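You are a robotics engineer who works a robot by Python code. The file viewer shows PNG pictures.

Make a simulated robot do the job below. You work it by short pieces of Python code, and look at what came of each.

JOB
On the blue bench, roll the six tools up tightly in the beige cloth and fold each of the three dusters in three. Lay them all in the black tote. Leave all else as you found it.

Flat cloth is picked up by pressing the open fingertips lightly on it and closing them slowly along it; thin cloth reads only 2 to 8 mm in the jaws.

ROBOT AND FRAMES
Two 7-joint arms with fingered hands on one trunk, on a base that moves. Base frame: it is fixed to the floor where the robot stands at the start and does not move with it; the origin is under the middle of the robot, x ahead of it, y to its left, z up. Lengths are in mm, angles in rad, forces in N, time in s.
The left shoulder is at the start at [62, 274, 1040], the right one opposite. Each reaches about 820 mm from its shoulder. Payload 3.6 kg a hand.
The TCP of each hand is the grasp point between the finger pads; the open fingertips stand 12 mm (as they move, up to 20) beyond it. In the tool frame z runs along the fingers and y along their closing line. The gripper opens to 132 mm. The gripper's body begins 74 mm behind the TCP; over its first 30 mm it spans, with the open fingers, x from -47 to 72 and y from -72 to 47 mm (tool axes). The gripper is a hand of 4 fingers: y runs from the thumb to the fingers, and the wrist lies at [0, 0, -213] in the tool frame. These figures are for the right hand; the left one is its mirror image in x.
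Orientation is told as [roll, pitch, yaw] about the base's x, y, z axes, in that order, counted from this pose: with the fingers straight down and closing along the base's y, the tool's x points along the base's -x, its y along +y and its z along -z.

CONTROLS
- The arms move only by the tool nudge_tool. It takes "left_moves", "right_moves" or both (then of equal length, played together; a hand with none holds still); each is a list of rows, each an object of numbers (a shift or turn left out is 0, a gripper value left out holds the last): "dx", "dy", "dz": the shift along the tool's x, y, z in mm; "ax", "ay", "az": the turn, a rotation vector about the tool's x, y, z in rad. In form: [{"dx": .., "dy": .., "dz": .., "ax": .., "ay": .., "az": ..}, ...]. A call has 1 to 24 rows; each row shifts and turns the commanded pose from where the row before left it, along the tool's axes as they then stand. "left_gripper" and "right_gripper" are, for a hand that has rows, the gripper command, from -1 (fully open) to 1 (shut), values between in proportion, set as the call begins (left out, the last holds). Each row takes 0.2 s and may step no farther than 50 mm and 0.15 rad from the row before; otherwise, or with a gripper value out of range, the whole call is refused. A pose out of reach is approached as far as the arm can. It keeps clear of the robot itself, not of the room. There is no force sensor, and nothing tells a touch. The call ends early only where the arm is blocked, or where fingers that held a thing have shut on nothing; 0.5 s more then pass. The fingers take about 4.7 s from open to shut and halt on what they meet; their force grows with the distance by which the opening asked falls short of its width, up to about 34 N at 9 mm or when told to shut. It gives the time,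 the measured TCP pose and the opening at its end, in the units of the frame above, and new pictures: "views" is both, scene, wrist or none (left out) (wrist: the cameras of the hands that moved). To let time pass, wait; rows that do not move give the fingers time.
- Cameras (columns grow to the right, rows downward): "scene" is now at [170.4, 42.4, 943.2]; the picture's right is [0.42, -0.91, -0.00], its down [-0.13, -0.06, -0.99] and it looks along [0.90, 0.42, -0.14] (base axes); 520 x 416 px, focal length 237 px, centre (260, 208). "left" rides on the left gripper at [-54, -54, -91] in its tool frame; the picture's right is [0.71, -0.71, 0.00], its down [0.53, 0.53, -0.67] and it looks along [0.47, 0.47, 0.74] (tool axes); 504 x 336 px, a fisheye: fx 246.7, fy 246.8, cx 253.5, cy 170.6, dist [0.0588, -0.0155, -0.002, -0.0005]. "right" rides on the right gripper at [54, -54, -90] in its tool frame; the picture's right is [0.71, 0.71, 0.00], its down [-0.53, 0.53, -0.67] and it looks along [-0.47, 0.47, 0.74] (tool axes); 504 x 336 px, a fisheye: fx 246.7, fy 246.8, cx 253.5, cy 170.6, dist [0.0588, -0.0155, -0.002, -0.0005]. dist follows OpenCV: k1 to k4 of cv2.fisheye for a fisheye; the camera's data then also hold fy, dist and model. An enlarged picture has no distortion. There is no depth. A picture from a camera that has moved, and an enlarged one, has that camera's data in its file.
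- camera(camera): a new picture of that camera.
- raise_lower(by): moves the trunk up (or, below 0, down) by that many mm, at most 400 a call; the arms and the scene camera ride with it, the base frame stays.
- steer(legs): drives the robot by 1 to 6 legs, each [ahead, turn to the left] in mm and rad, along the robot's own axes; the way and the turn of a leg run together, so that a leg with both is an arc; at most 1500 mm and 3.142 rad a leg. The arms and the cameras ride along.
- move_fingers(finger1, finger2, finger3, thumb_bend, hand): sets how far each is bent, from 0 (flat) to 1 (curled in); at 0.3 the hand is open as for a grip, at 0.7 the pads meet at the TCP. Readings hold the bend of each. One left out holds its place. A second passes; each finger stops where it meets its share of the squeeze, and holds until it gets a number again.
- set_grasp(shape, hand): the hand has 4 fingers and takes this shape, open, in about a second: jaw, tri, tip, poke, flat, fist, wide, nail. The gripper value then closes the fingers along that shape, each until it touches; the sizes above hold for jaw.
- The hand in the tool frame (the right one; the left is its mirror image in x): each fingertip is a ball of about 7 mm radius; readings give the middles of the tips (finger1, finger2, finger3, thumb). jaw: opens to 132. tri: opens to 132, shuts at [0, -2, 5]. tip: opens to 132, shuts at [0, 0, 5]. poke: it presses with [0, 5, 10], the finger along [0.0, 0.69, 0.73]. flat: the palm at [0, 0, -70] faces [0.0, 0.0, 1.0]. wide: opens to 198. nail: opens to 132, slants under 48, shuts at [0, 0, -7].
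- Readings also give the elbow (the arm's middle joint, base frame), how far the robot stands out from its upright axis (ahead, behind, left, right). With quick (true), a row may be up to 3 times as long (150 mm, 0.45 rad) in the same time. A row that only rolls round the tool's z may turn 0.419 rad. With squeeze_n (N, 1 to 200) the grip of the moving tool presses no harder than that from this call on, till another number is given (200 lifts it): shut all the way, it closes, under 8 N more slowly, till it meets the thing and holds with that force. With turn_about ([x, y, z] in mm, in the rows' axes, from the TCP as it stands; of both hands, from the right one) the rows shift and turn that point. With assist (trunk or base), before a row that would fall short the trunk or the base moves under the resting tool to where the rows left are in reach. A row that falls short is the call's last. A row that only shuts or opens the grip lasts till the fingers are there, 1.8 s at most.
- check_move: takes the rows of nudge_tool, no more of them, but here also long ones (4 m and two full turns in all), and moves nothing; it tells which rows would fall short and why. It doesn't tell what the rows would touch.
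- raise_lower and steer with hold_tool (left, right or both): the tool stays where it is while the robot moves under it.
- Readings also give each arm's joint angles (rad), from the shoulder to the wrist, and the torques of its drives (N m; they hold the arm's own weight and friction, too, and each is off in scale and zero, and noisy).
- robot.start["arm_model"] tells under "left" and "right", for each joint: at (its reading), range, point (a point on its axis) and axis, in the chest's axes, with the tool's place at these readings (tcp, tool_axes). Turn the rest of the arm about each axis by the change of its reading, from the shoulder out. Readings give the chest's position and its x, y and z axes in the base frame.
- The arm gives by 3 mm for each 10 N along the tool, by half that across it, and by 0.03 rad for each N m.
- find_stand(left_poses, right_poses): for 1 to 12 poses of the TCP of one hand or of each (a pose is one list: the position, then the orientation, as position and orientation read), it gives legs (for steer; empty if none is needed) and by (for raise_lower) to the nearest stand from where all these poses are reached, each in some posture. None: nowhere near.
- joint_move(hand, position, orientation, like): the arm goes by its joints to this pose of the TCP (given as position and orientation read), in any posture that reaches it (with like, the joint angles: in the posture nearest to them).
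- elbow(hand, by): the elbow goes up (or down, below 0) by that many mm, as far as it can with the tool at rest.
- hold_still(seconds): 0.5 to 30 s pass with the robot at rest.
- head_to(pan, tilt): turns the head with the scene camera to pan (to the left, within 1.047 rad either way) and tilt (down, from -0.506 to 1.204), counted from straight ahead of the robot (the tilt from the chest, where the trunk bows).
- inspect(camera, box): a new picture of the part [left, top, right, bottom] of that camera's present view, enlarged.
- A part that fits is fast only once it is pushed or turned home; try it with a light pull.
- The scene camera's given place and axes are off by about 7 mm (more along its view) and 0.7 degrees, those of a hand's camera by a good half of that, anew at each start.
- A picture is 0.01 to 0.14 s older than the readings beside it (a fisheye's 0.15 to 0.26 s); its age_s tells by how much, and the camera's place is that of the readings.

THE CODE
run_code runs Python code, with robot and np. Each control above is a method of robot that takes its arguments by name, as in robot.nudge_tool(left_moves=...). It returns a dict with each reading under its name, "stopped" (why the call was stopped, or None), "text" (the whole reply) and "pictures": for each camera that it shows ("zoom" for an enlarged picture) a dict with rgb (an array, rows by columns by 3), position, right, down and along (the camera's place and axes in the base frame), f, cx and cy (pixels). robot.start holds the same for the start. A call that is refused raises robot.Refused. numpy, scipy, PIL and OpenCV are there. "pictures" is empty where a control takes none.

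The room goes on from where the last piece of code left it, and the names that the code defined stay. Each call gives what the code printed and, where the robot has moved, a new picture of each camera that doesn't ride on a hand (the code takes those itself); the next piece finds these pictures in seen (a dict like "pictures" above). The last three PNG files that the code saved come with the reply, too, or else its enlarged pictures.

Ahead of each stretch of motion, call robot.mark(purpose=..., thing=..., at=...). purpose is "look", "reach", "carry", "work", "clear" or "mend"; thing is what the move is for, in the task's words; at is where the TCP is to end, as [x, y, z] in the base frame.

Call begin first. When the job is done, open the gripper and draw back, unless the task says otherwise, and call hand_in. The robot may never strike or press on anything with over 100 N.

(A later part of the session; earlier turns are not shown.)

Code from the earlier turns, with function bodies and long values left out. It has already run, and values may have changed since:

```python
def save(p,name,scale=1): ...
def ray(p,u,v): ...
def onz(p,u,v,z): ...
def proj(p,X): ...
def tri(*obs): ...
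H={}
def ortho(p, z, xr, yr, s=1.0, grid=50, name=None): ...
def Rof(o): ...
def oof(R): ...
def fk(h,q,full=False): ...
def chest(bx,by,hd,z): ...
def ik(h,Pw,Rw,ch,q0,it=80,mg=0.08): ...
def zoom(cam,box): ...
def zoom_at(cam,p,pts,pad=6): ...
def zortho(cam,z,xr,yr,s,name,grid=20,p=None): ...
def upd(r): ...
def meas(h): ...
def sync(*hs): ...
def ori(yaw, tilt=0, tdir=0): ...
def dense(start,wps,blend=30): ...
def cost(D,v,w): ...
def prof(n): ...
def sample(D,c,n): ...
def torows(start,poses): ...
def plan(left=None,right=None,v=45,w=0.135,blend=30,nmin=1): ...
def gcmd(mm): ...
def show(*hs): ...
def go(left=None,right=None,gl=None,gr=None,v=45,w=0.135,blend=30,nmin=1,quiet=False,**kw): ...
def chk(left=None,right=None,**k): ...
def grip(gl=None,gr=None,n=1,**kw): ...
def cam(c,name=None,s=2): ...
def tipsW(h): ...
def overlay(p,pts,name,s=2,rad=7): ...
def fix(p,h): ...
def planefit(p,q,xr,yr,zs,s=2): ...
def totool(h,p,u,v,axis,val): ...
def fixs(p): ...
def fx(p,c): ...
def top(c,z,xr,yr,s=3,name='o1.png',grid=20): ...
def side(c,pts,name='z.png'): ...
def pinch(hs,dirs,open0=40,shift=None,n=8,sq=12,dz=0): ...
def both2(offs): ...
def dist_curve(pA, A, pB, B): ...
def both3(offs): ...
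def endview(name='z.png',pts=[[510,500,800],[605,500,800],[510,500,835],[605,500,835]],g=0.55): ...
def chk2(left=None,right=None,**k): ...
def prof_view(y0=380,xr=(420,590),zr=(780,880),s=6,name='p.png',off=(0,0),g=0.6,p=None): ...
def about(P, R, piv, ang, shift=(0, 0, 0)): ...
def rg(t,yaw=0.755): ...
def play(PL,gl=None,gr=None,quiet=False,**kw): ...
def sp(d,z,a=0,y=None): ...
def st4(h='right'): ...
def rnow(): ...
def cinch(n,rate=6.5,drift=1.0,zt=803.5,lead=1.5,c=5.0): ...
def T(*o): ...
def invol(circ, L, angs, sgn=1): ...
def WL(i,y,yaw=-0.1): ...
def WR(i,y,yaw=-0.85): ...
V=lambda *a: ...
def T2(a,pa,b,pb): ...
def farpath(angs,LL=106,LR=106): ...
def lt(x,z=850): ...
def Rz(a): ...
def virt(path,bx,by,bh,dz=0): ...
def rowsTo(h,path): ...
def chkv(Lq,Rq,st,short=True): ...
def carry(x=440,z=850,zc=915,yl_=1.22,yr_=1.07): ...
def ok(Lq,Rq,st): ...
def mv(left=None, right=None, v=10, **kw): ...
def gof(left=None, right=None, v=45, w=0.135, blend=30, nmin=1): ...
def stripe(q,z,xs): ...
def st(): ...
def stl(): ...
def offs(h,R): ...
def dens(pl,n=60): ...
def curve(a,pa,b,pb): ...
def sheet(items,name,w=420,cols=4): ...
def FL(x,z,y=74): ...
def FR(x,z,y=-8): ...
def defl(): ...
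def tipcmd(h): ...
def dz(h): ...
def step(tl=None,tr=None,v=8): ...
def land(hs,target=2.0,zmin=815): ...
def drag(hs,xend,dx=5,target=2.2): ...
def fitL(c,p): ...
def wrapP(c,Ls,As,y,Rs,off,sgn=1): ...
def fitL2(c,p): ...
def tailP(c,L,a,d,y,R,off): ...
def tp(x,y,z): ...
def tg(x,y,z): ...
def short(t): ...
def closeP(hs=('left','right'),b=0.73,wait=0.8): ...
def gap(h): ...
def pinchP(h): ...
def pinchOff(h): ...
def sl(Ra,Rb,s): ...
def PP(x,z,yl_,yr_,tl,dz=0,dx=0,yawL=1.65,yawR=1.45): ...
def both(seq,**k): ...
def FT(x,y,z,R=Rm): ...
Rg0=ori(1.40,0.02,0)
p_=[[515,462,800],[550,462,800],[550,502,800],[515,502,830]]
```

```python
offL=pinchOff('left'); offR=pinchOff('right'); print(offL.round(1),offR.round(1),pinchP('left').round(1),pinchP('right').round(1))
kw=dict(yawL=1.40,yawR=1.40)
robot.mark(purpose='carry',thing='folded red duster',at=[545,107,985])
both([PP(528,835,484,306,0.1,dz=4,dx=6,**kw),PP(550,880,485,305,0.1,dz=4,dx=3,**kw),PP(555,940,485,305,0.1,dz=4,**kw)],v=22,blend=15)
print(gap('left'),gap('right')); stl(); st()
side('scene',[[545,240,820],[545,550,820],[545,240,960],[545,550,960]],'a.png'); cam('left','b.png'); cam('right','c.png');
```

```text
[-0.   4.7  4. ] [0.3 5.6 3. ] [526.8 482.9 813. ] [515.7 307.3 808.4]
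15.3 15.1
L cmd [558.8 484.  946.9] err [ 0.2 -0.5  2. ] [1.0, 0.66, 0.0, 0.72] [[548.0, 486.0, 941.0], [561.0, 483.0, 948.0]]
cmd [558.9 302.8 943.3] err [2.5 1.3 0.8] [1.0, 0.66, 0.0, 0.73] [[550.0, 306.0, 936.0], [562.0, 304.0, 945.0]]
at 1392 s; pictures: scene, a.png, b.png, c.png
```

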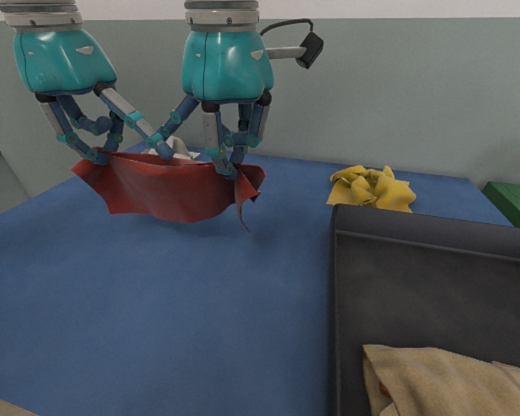

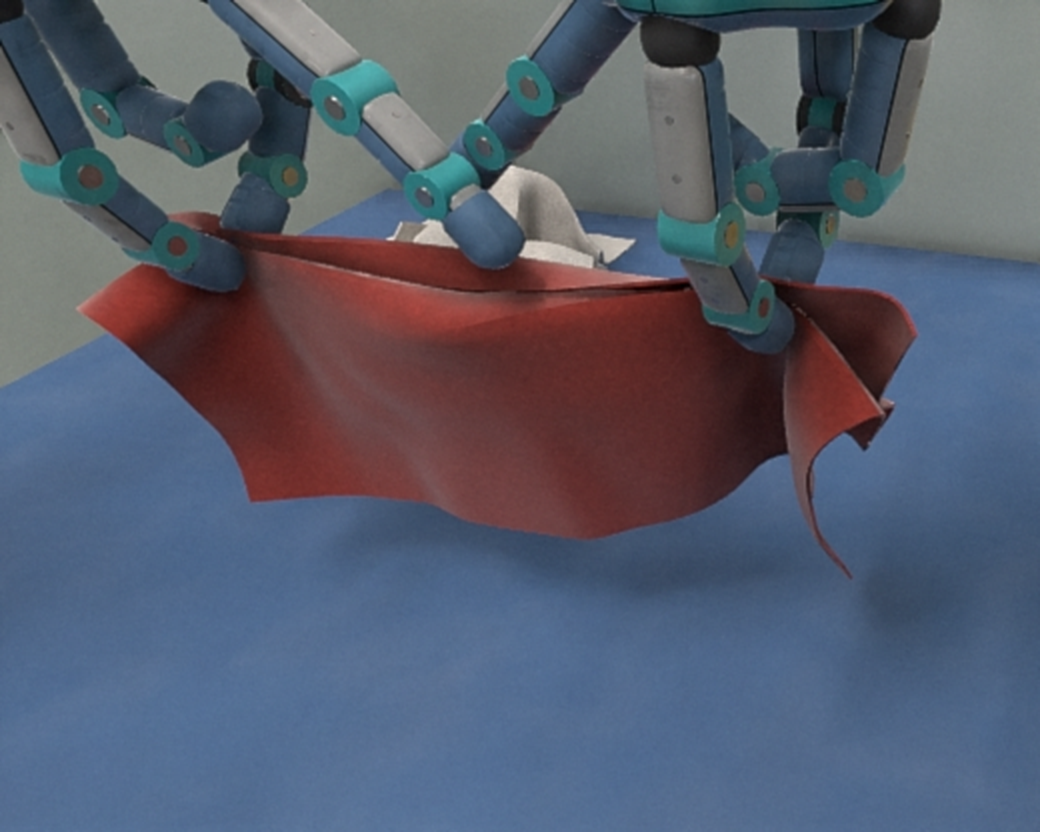

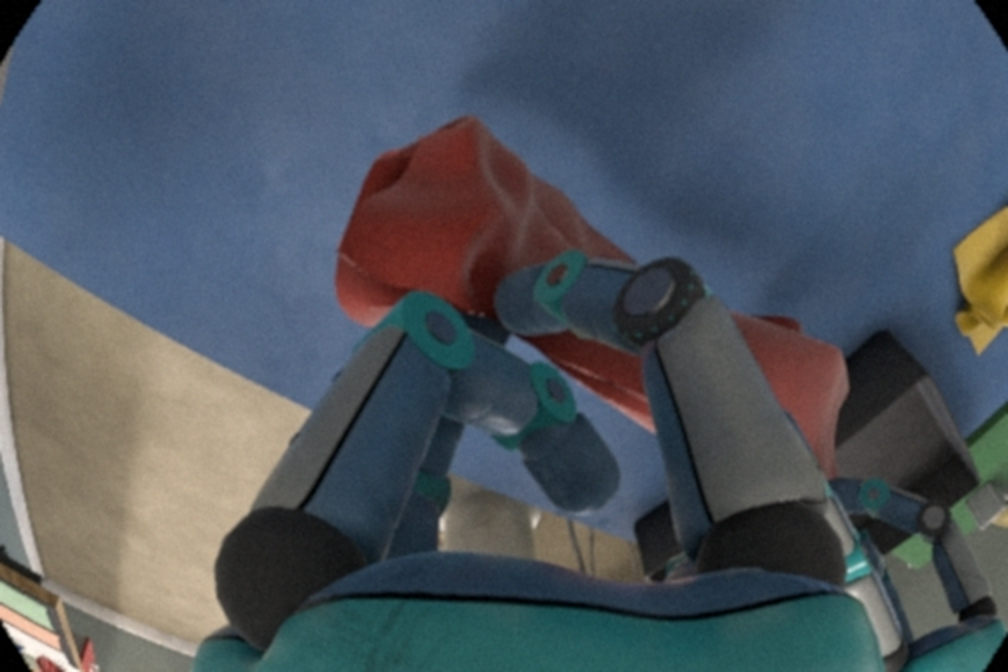

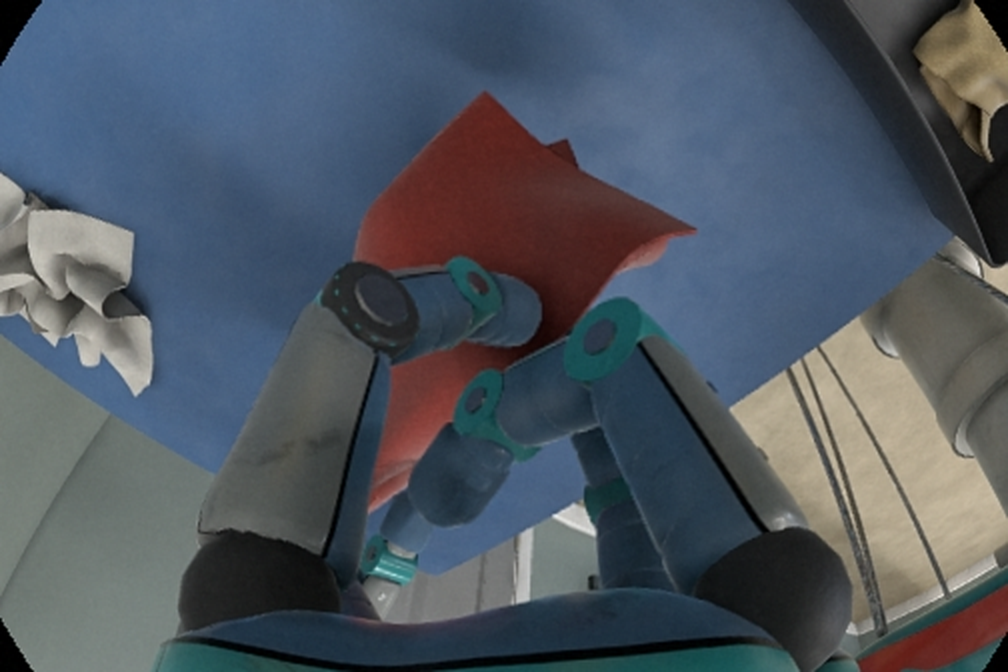

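```python
zs=side('scene',[[545,240,820],[545,550,820],[545,240,960],[545,550,960]],'a.png')
pr=fx(H['right'],'right'); pl=fx(H['left'],'left')
def T3(a,pa,b,pb): return tri((a,pa[0]/2,pa[1]/2),(b,pb[0]/2,pb[1]/2))
print('bottom R corner',T3(zs,(850,578),pr,(567,140)))
print('top R corner',T3(zs,(915,335),pr,(696,232)))
print('fold2 R',T3(zs,(866,448),pr,(485,92)))
def onx(p,u_,v_,x):
    o,d=ray(p,u_,v_); return (o+d*(x-o[0])/d[0]).round(1)
for q in [(250,500),(590,540),(780,455),(78,308),(885,415)]: print(q,onx(zs,q[0]/2,q[1]/2,550),onx(zs,q[0]/2,q[1]/2,570))
print(pinchP('left'),pinchP('right'))
```

```text
bottom R corner (array([556.9, 289.3, 832.5]), [1.2, 1.2])
top R corner (array([541. , 265.1, 939.2]), [0.6, 0.6])
fold2 R (array([596. , 289.3, 861.2]), [3.9, 3.9])
(250, 500) [550.  525.5 836.4] [570.  549.5 818. ]
(590, 540) [550.  384.6 839.9] [570.  397.4 821.8]
(780, 455) [550.  310.5 887.1] [570.  317.5 872.8]
(78, 308) [550.  560.7 913.9] [570.  587.5 901.6]
(885, 415) [550.  276.2 906.6] [570.  280.4 893.7]
[554.723 484.296 944.513] [555.975 305.274 940.783]
at 1392 s; pictures: a.png
```

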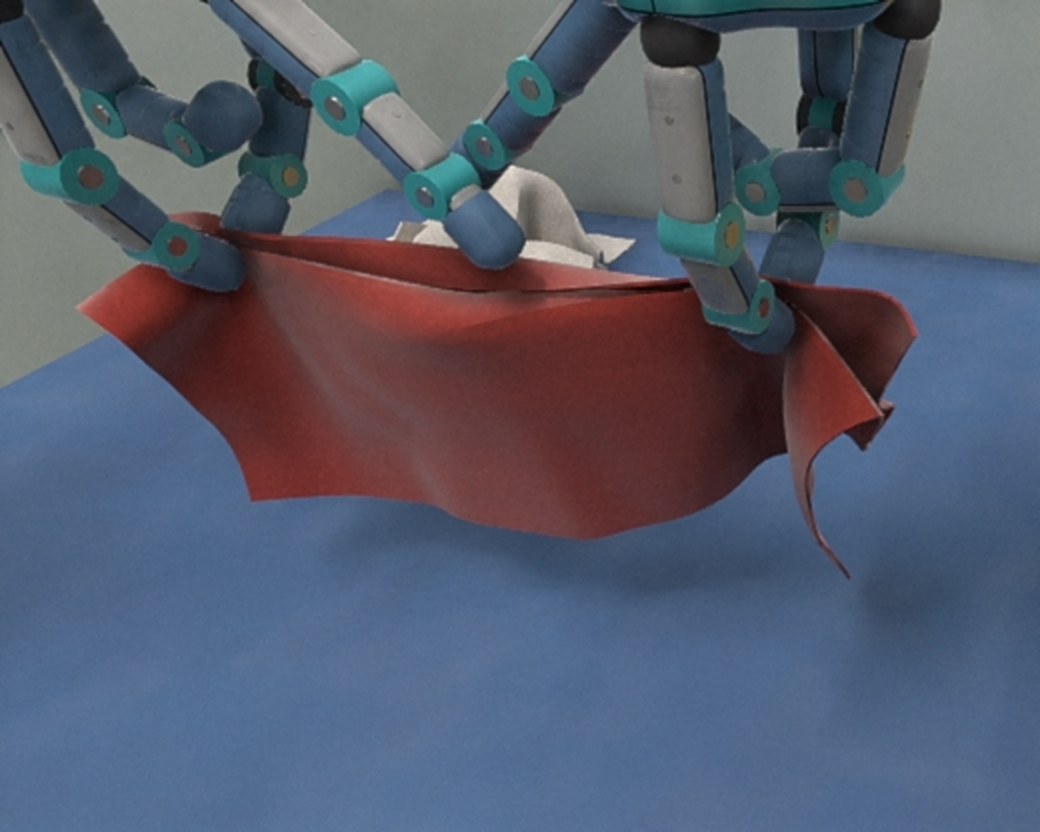

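```python
seq=[PP(560,992,450,270,0.15,dz=4,**kw),PP(585,992,150,-30,0.3,dz=4,**kw),PP(598,965,112,-68,0.35,dz=4,**kw),PP(600,930,112,-68,0.35,dz=4,**kw)]
lay=[PP(585,903,112,-68,0.35,dz=3,**kw),PP(560,885,112,-68,0.3,dz=3,**kw),PP(530,858,112,-68,0.25,dz=3,**kw),PP(506,832,112,-68,0.15,dz=3,**kw),PP(499,821,112,-68,0.12,dz=3,**kw)]
t=chk2([s[0] for s in seq+lay],[s[1] for s in seq+lay]); print(t)
if t.startswith('every'):
    robot.mark(purpose='carry',thing='folded red duster, to the tote',at=[600,112,934])
    both(seq,v=36,blend=30)
    upd(robot.head_to(pan=-0.45,tilt=0.75))
    print(gap('left'),gap('right')); stl(); st()
    side('scene',[[590,-140,800],[590,185,800],[590,-140,950],[590,185,950]],'a.png'); cam('left','b.png'); cam('right','c.png');
```

```text
every row is in reach
15.3 15.1
L cmd [602.5 111.  937.8] err [ 0.8 -0.2  1.7] [1.0, 0.66, 0.0, 0.72] [[595.0, 113.0, 929.0], [606.0, 110.0, 940.0]]
cmd [602.8 -70.2 934.5] err [2.2 0.9 0.3] [1.0, 0.66, 0.0, 0.73] [[596.0, -67.0, 924.0], [605.0, -69.0, 936.0]]
at 1397 s; pictures: scene, a.png, b.png, c.png
```

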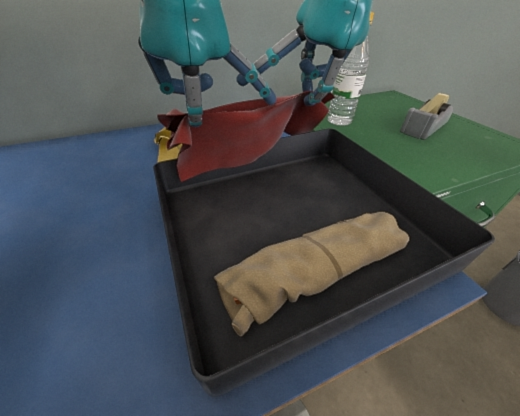

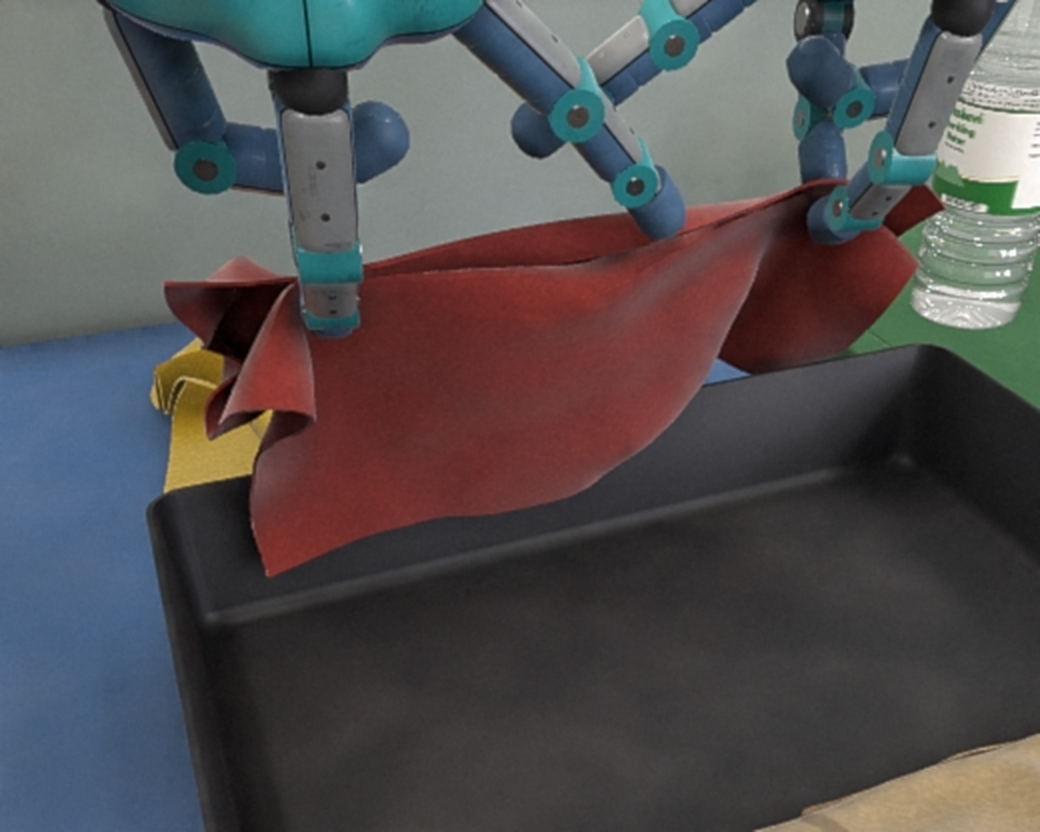

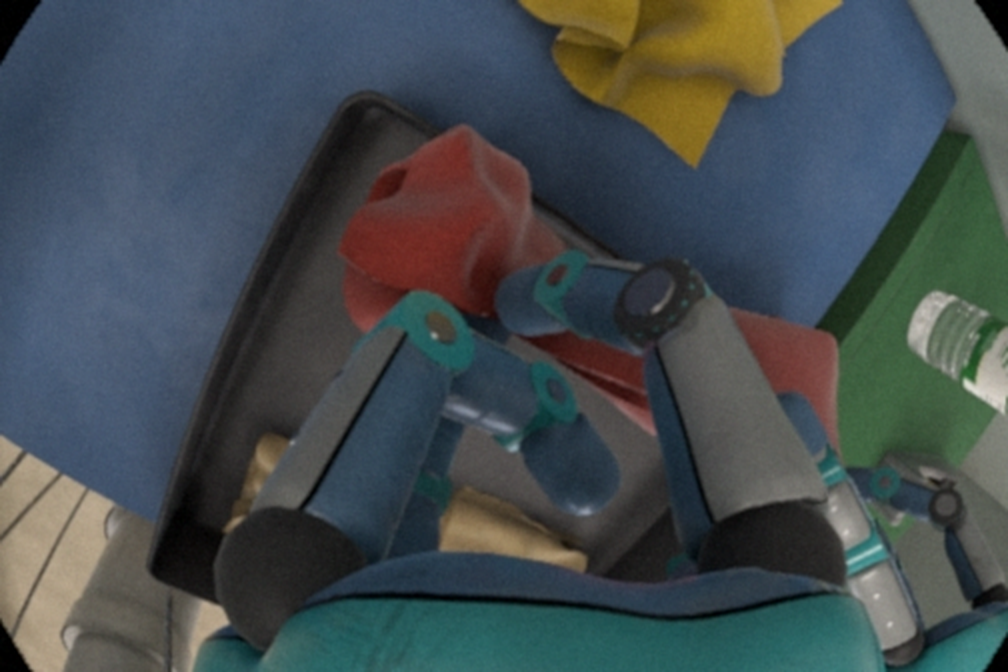

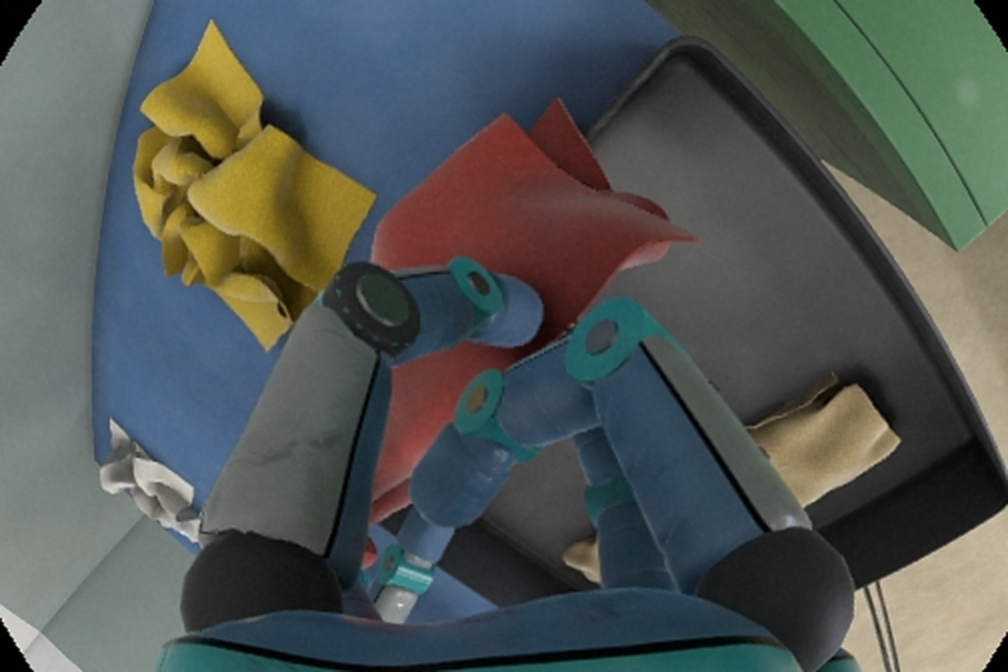

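```python
robot.mark(purpose='carry',thing='folded red duster, lay in tote',at=[499,112,824])
both([PP(572,928,112,-68,0.35,dz=3,**kw),PP(550,905,112,-68,0.3,dz=3,**kw),PP(535,872,112,-68,0.25,dz=3,**kw)],v=16,blend=12)
print(gap('left'),gap('right'))
side('scene',[[490,-140,800],[490,185,800],[620,-140,870],[620,185,870]],'a.png'); cam('left','b.png'); cam('right','c.png');
```

```text
15.3 15.1
at 1399 s; pictures: scene, a.png, b.png, c.png
```

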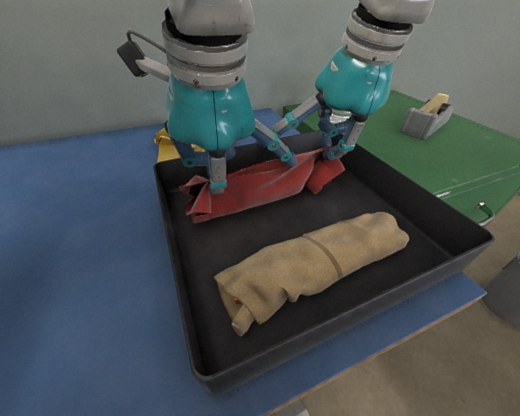

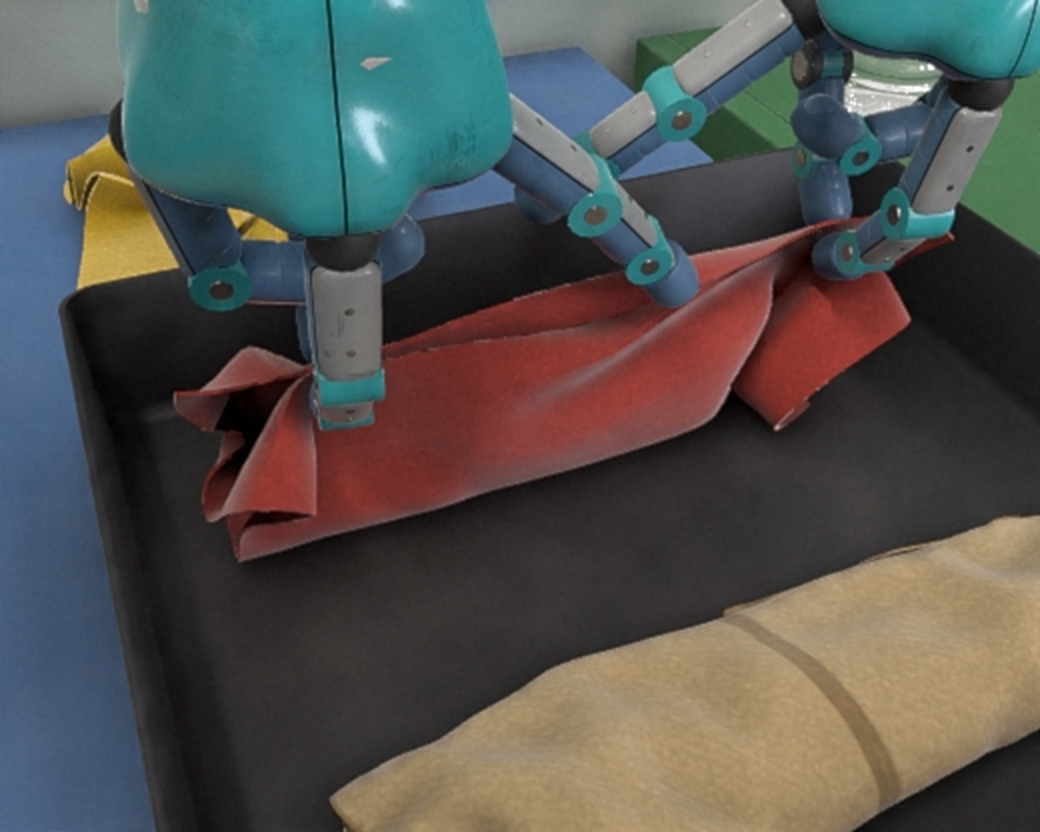

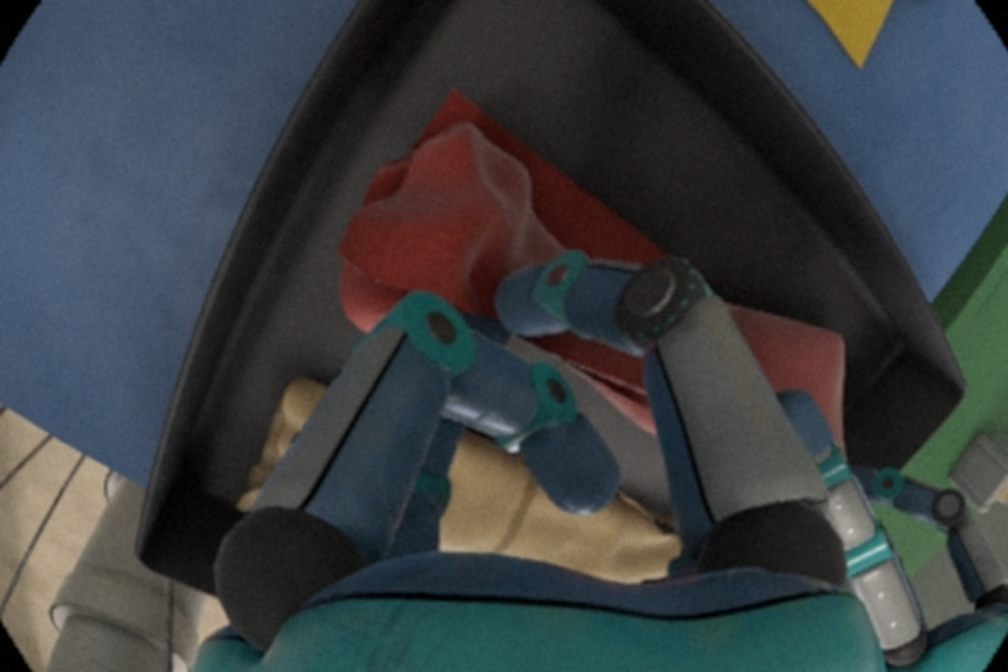

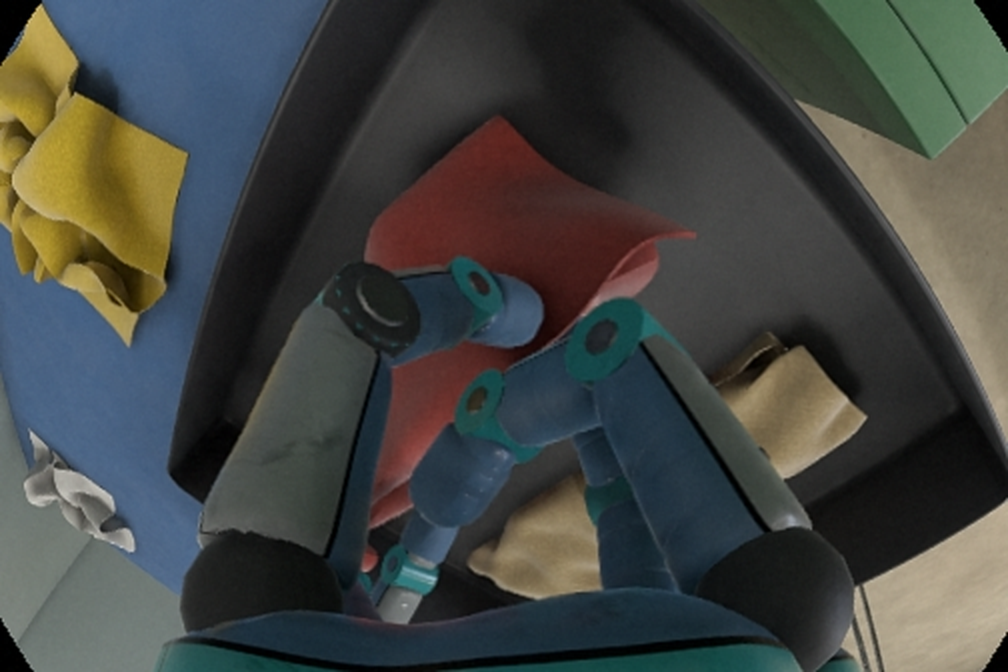

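```python
both([PP(516,846,112,-68,0.2,dz=3,**kw)],v=12,blend=12)
print(gap('left'),gap('right'))
side('scene',[[480,70,800],[480,185,800],[600,70,870],[600,185,870]],'a.png'); side('scene',[[480,-140,800],[480,-20,800],[600,-140,870],[600,-20,870]],'b.png'); cam('right','c.png');
```

```text
15.3 15.1
at 1400 s; pictures: scene, a.png, b.png, c.png
```

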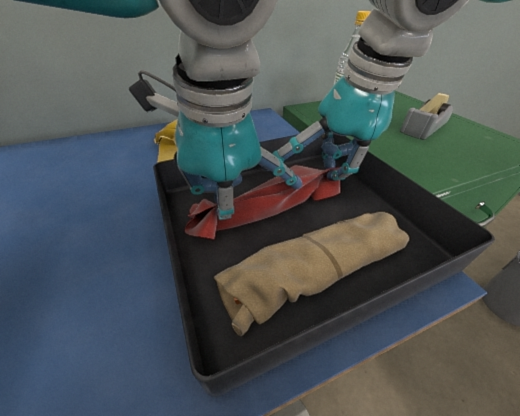

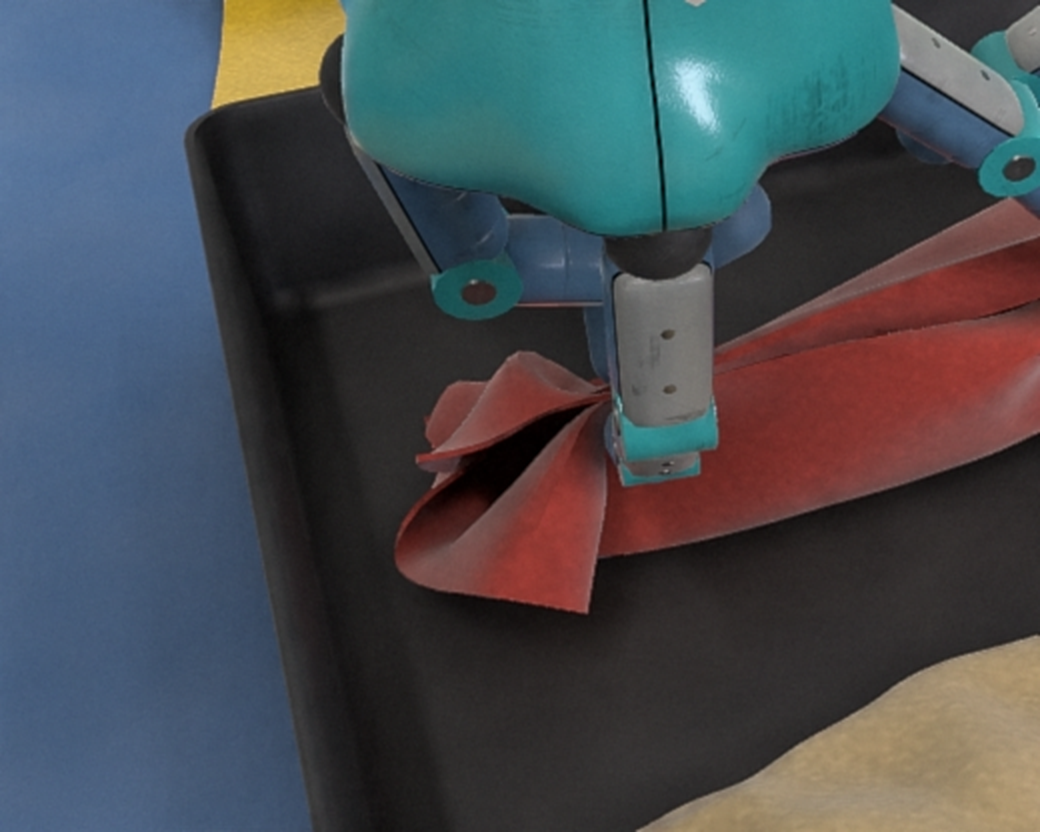

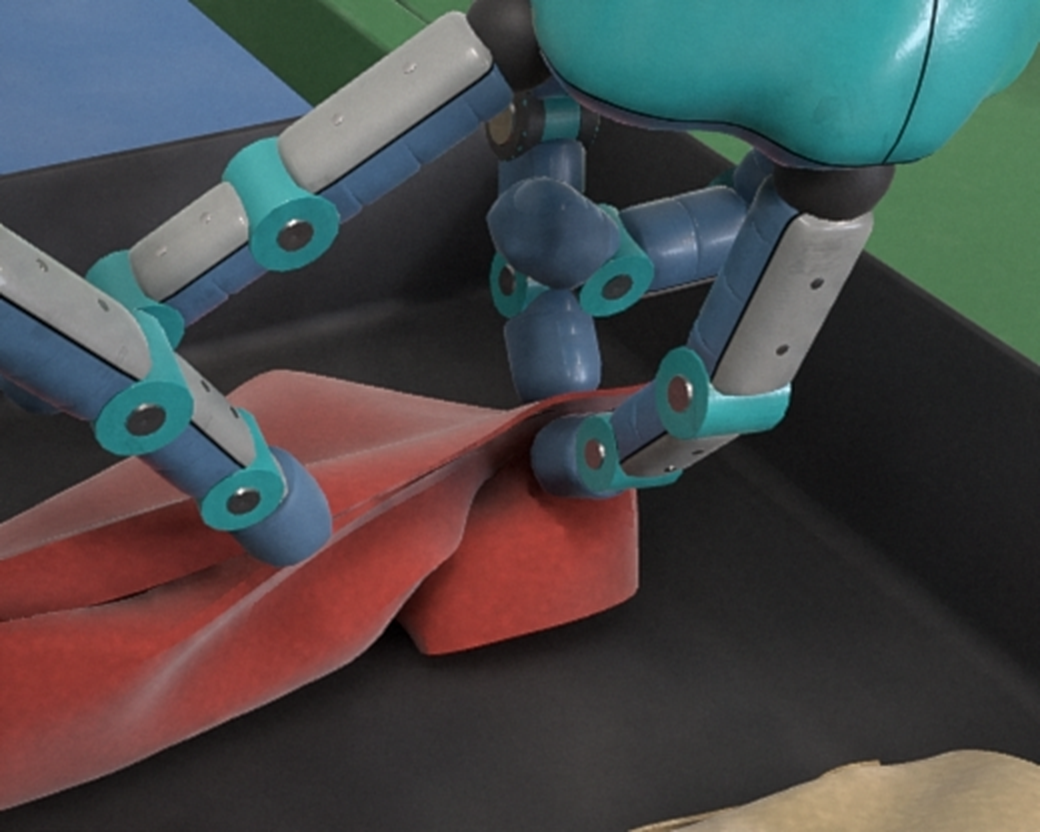

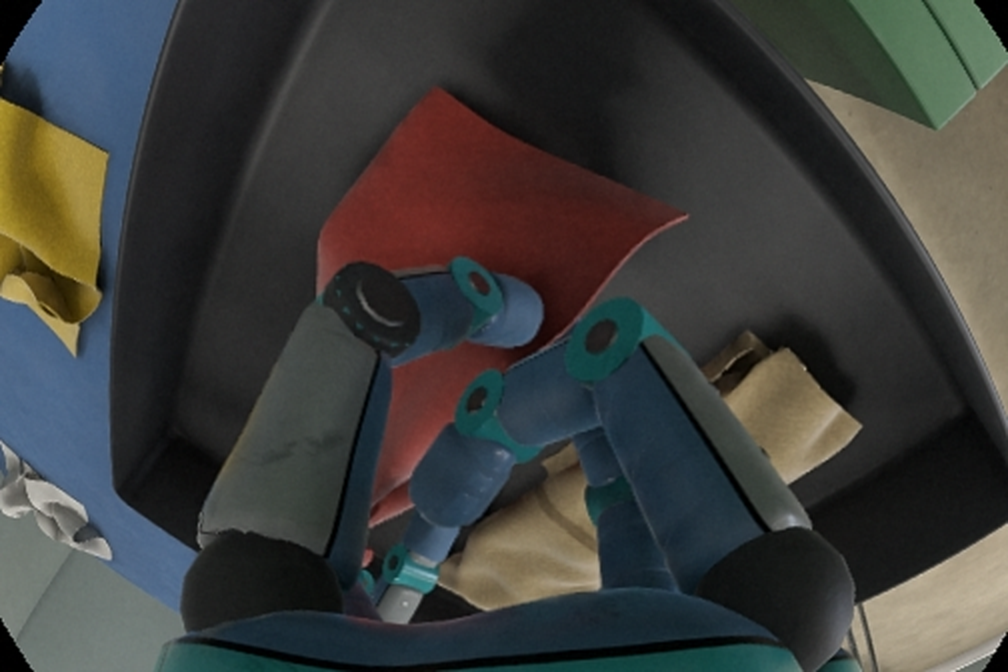

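```python
def PQ(l,r,tl=0.15): 
    return (PP(l[0],l[2],l[1],0,tl,**kw)[0],PP(r[0],r[2],0,r[1],tl,**kw)[1])
both([PQ((514,106,845),(516,-69,847),0.2),PQ((511,92,839),(516,-72,848),0.18),PQ((507,76,826),(516,-74,848),0.15)],v=10,blend=6)
print(gap('left'),gap('right')); stl(); st()
side('scene',[[480,50,800],[480,185,800],[600,50,870],[600,185,870]],'a.png'); side('scene',[[480,-140,800],[480,-20,800],[600,-140,870],[600,-20,870]],'b.png'); cam('left','c.png');
```

```text
15.3 15.1
L cmd [510.5  75.  829.1] err [0.6 0.1 1.3] [1.0, 0.66, 0.0, 0.73] [[501.0, 77.0, 822.0], [513.0, 75.0, 830.0]]
cmd [519.7 -76.2 851.6] err [1.8 1.8 0.7] [1.0, 0.66, 0.0, 0.73] [[511.0, -72.0, 844.0], [522.0, -74.0, 854.0]]
at 1402 s; pictures: scene, a.png, b.png, c.png
```

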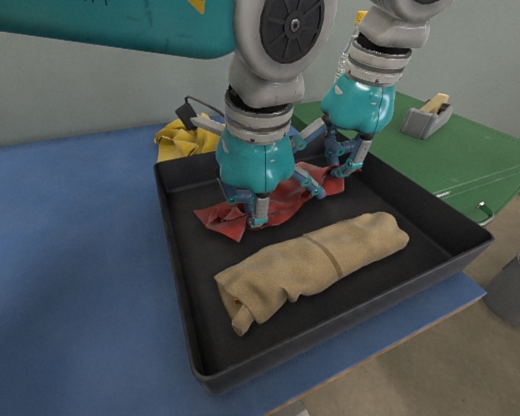

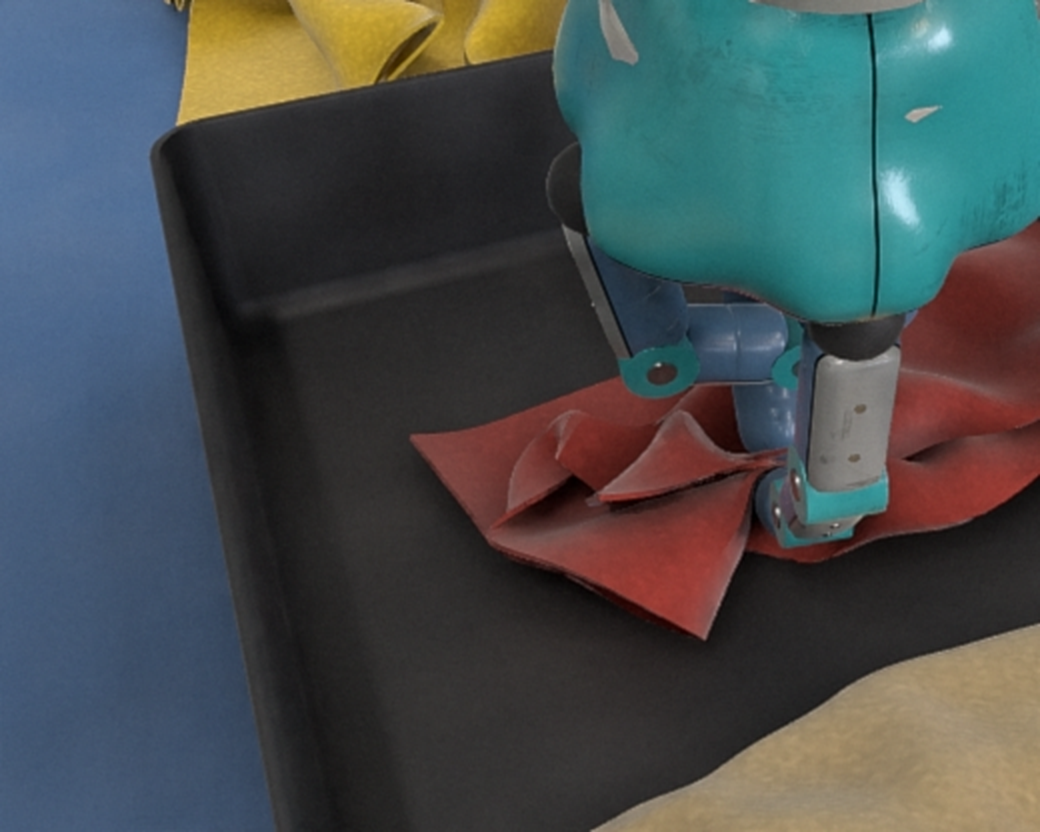

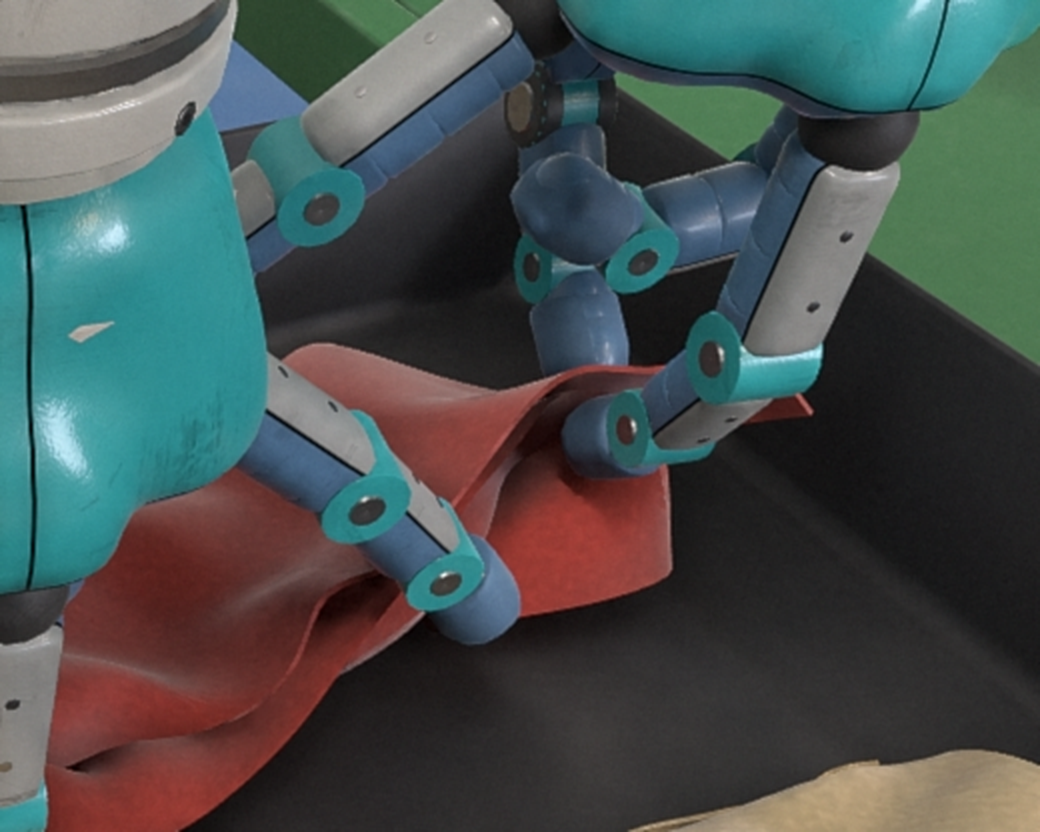

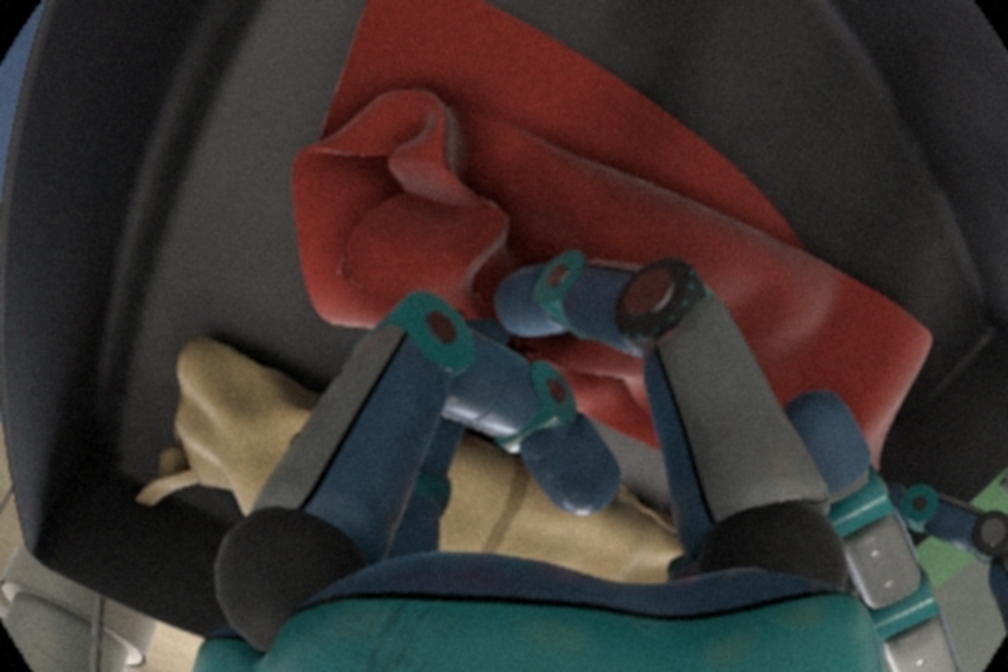

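```python
both([PQ((505,82,825),(514,-66,841)),PQ((501,96,824),(510,-50,835)),PQ((498,110,823),(505,-33,822))],v=10,blend=6)
print(gap('left'),gap('right')); stl(); st()
side('scene',[[480,-140,800],[480,185,800],[600,-140,870],[600,185,870]],'a.png'); cam('right','b.png'); cam('left','c.png');
```

```text
15.3 15.1
L cmd [501.5 109.  826.1] err [1.  0.5 1.3] [1.0, 0.66, 0.0, 0.73] [[492.0, 112.0, 819.0], [505.0, 109.0, 827.0]]
cmd [508.7 -35.2 825.6] err [2.1 1.  0.2] [1.0, 0.66, 0.0, 0.73] [[500.0, -32.0, 817.0], [511.0, -34.0, 827.0]]
at 1404 s; pictures: scene, a.png, b.png, c.png
```

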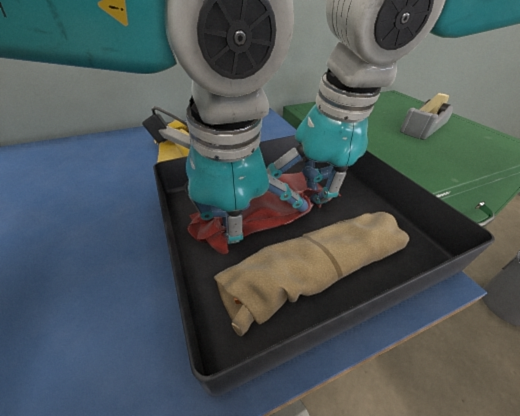

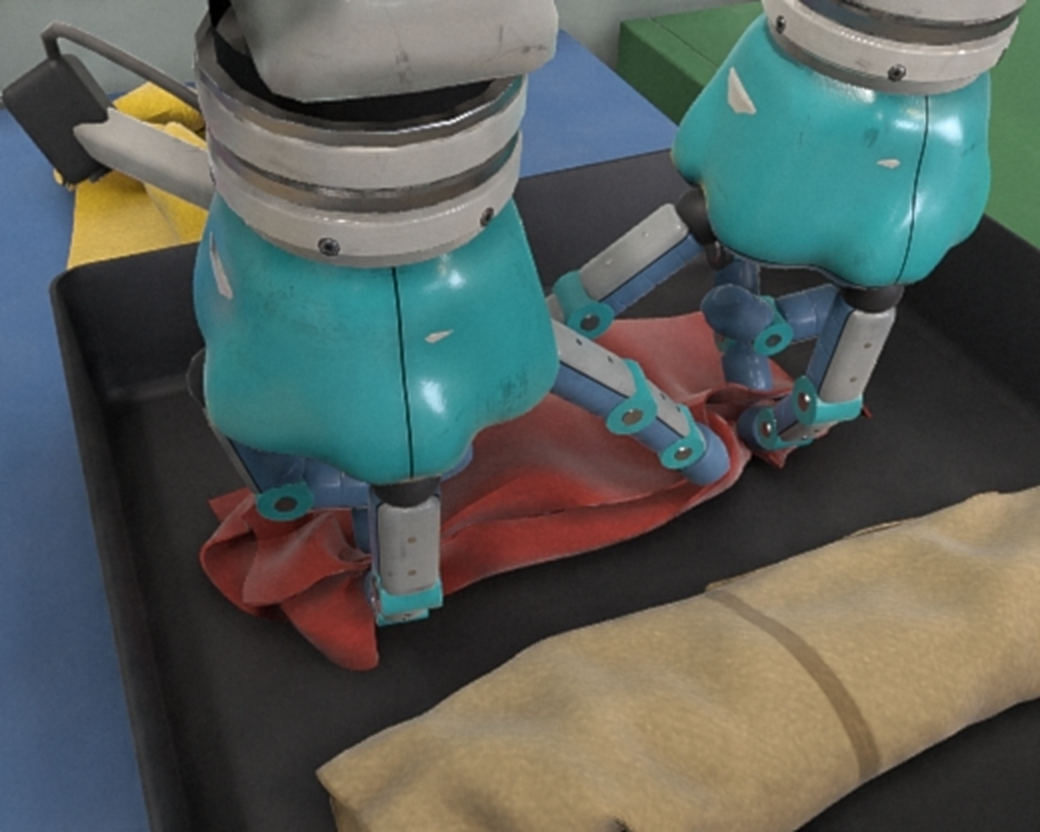

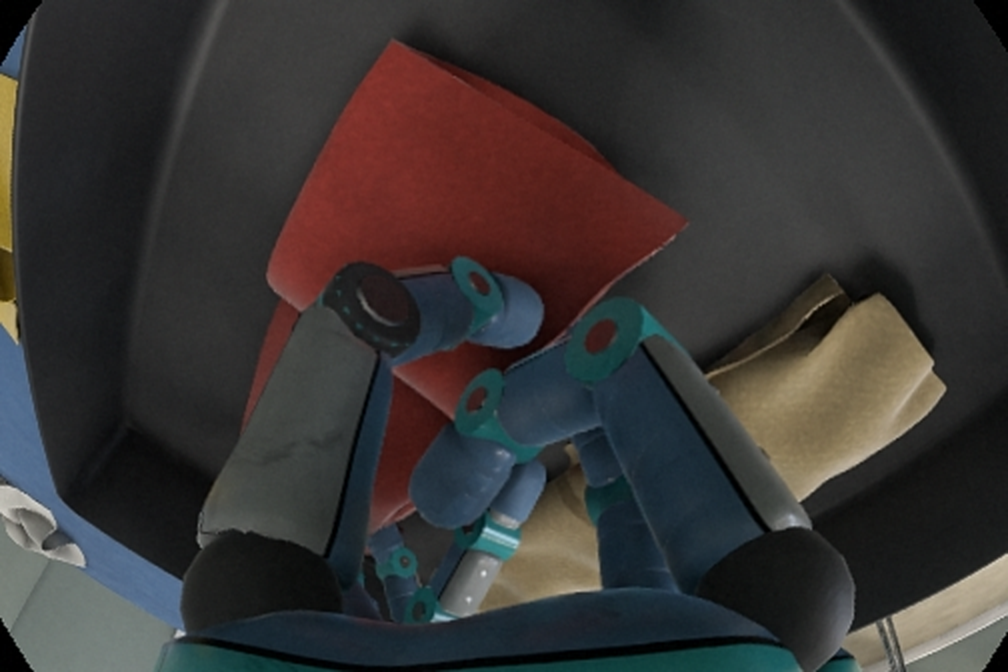

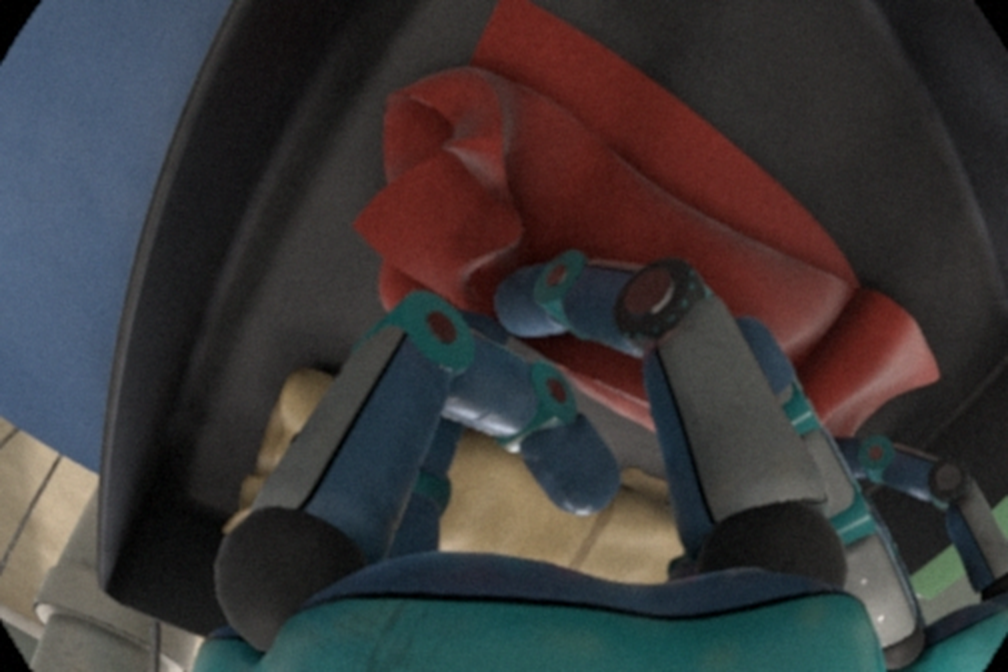

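```python
side('scene',[[480,-110,800],[480,0,800],[580,-110,840],[580,0,840]],'a.png'); side('scene',[[460,90,800],[460,185,800],[580,90,840],[580,185,840]],'b.png'); top('right',808,(470,620),(-130,20),5,'c.png',grid=10);
```

```text
at 1404 s; pictures: a.png, b.png, c.png
```

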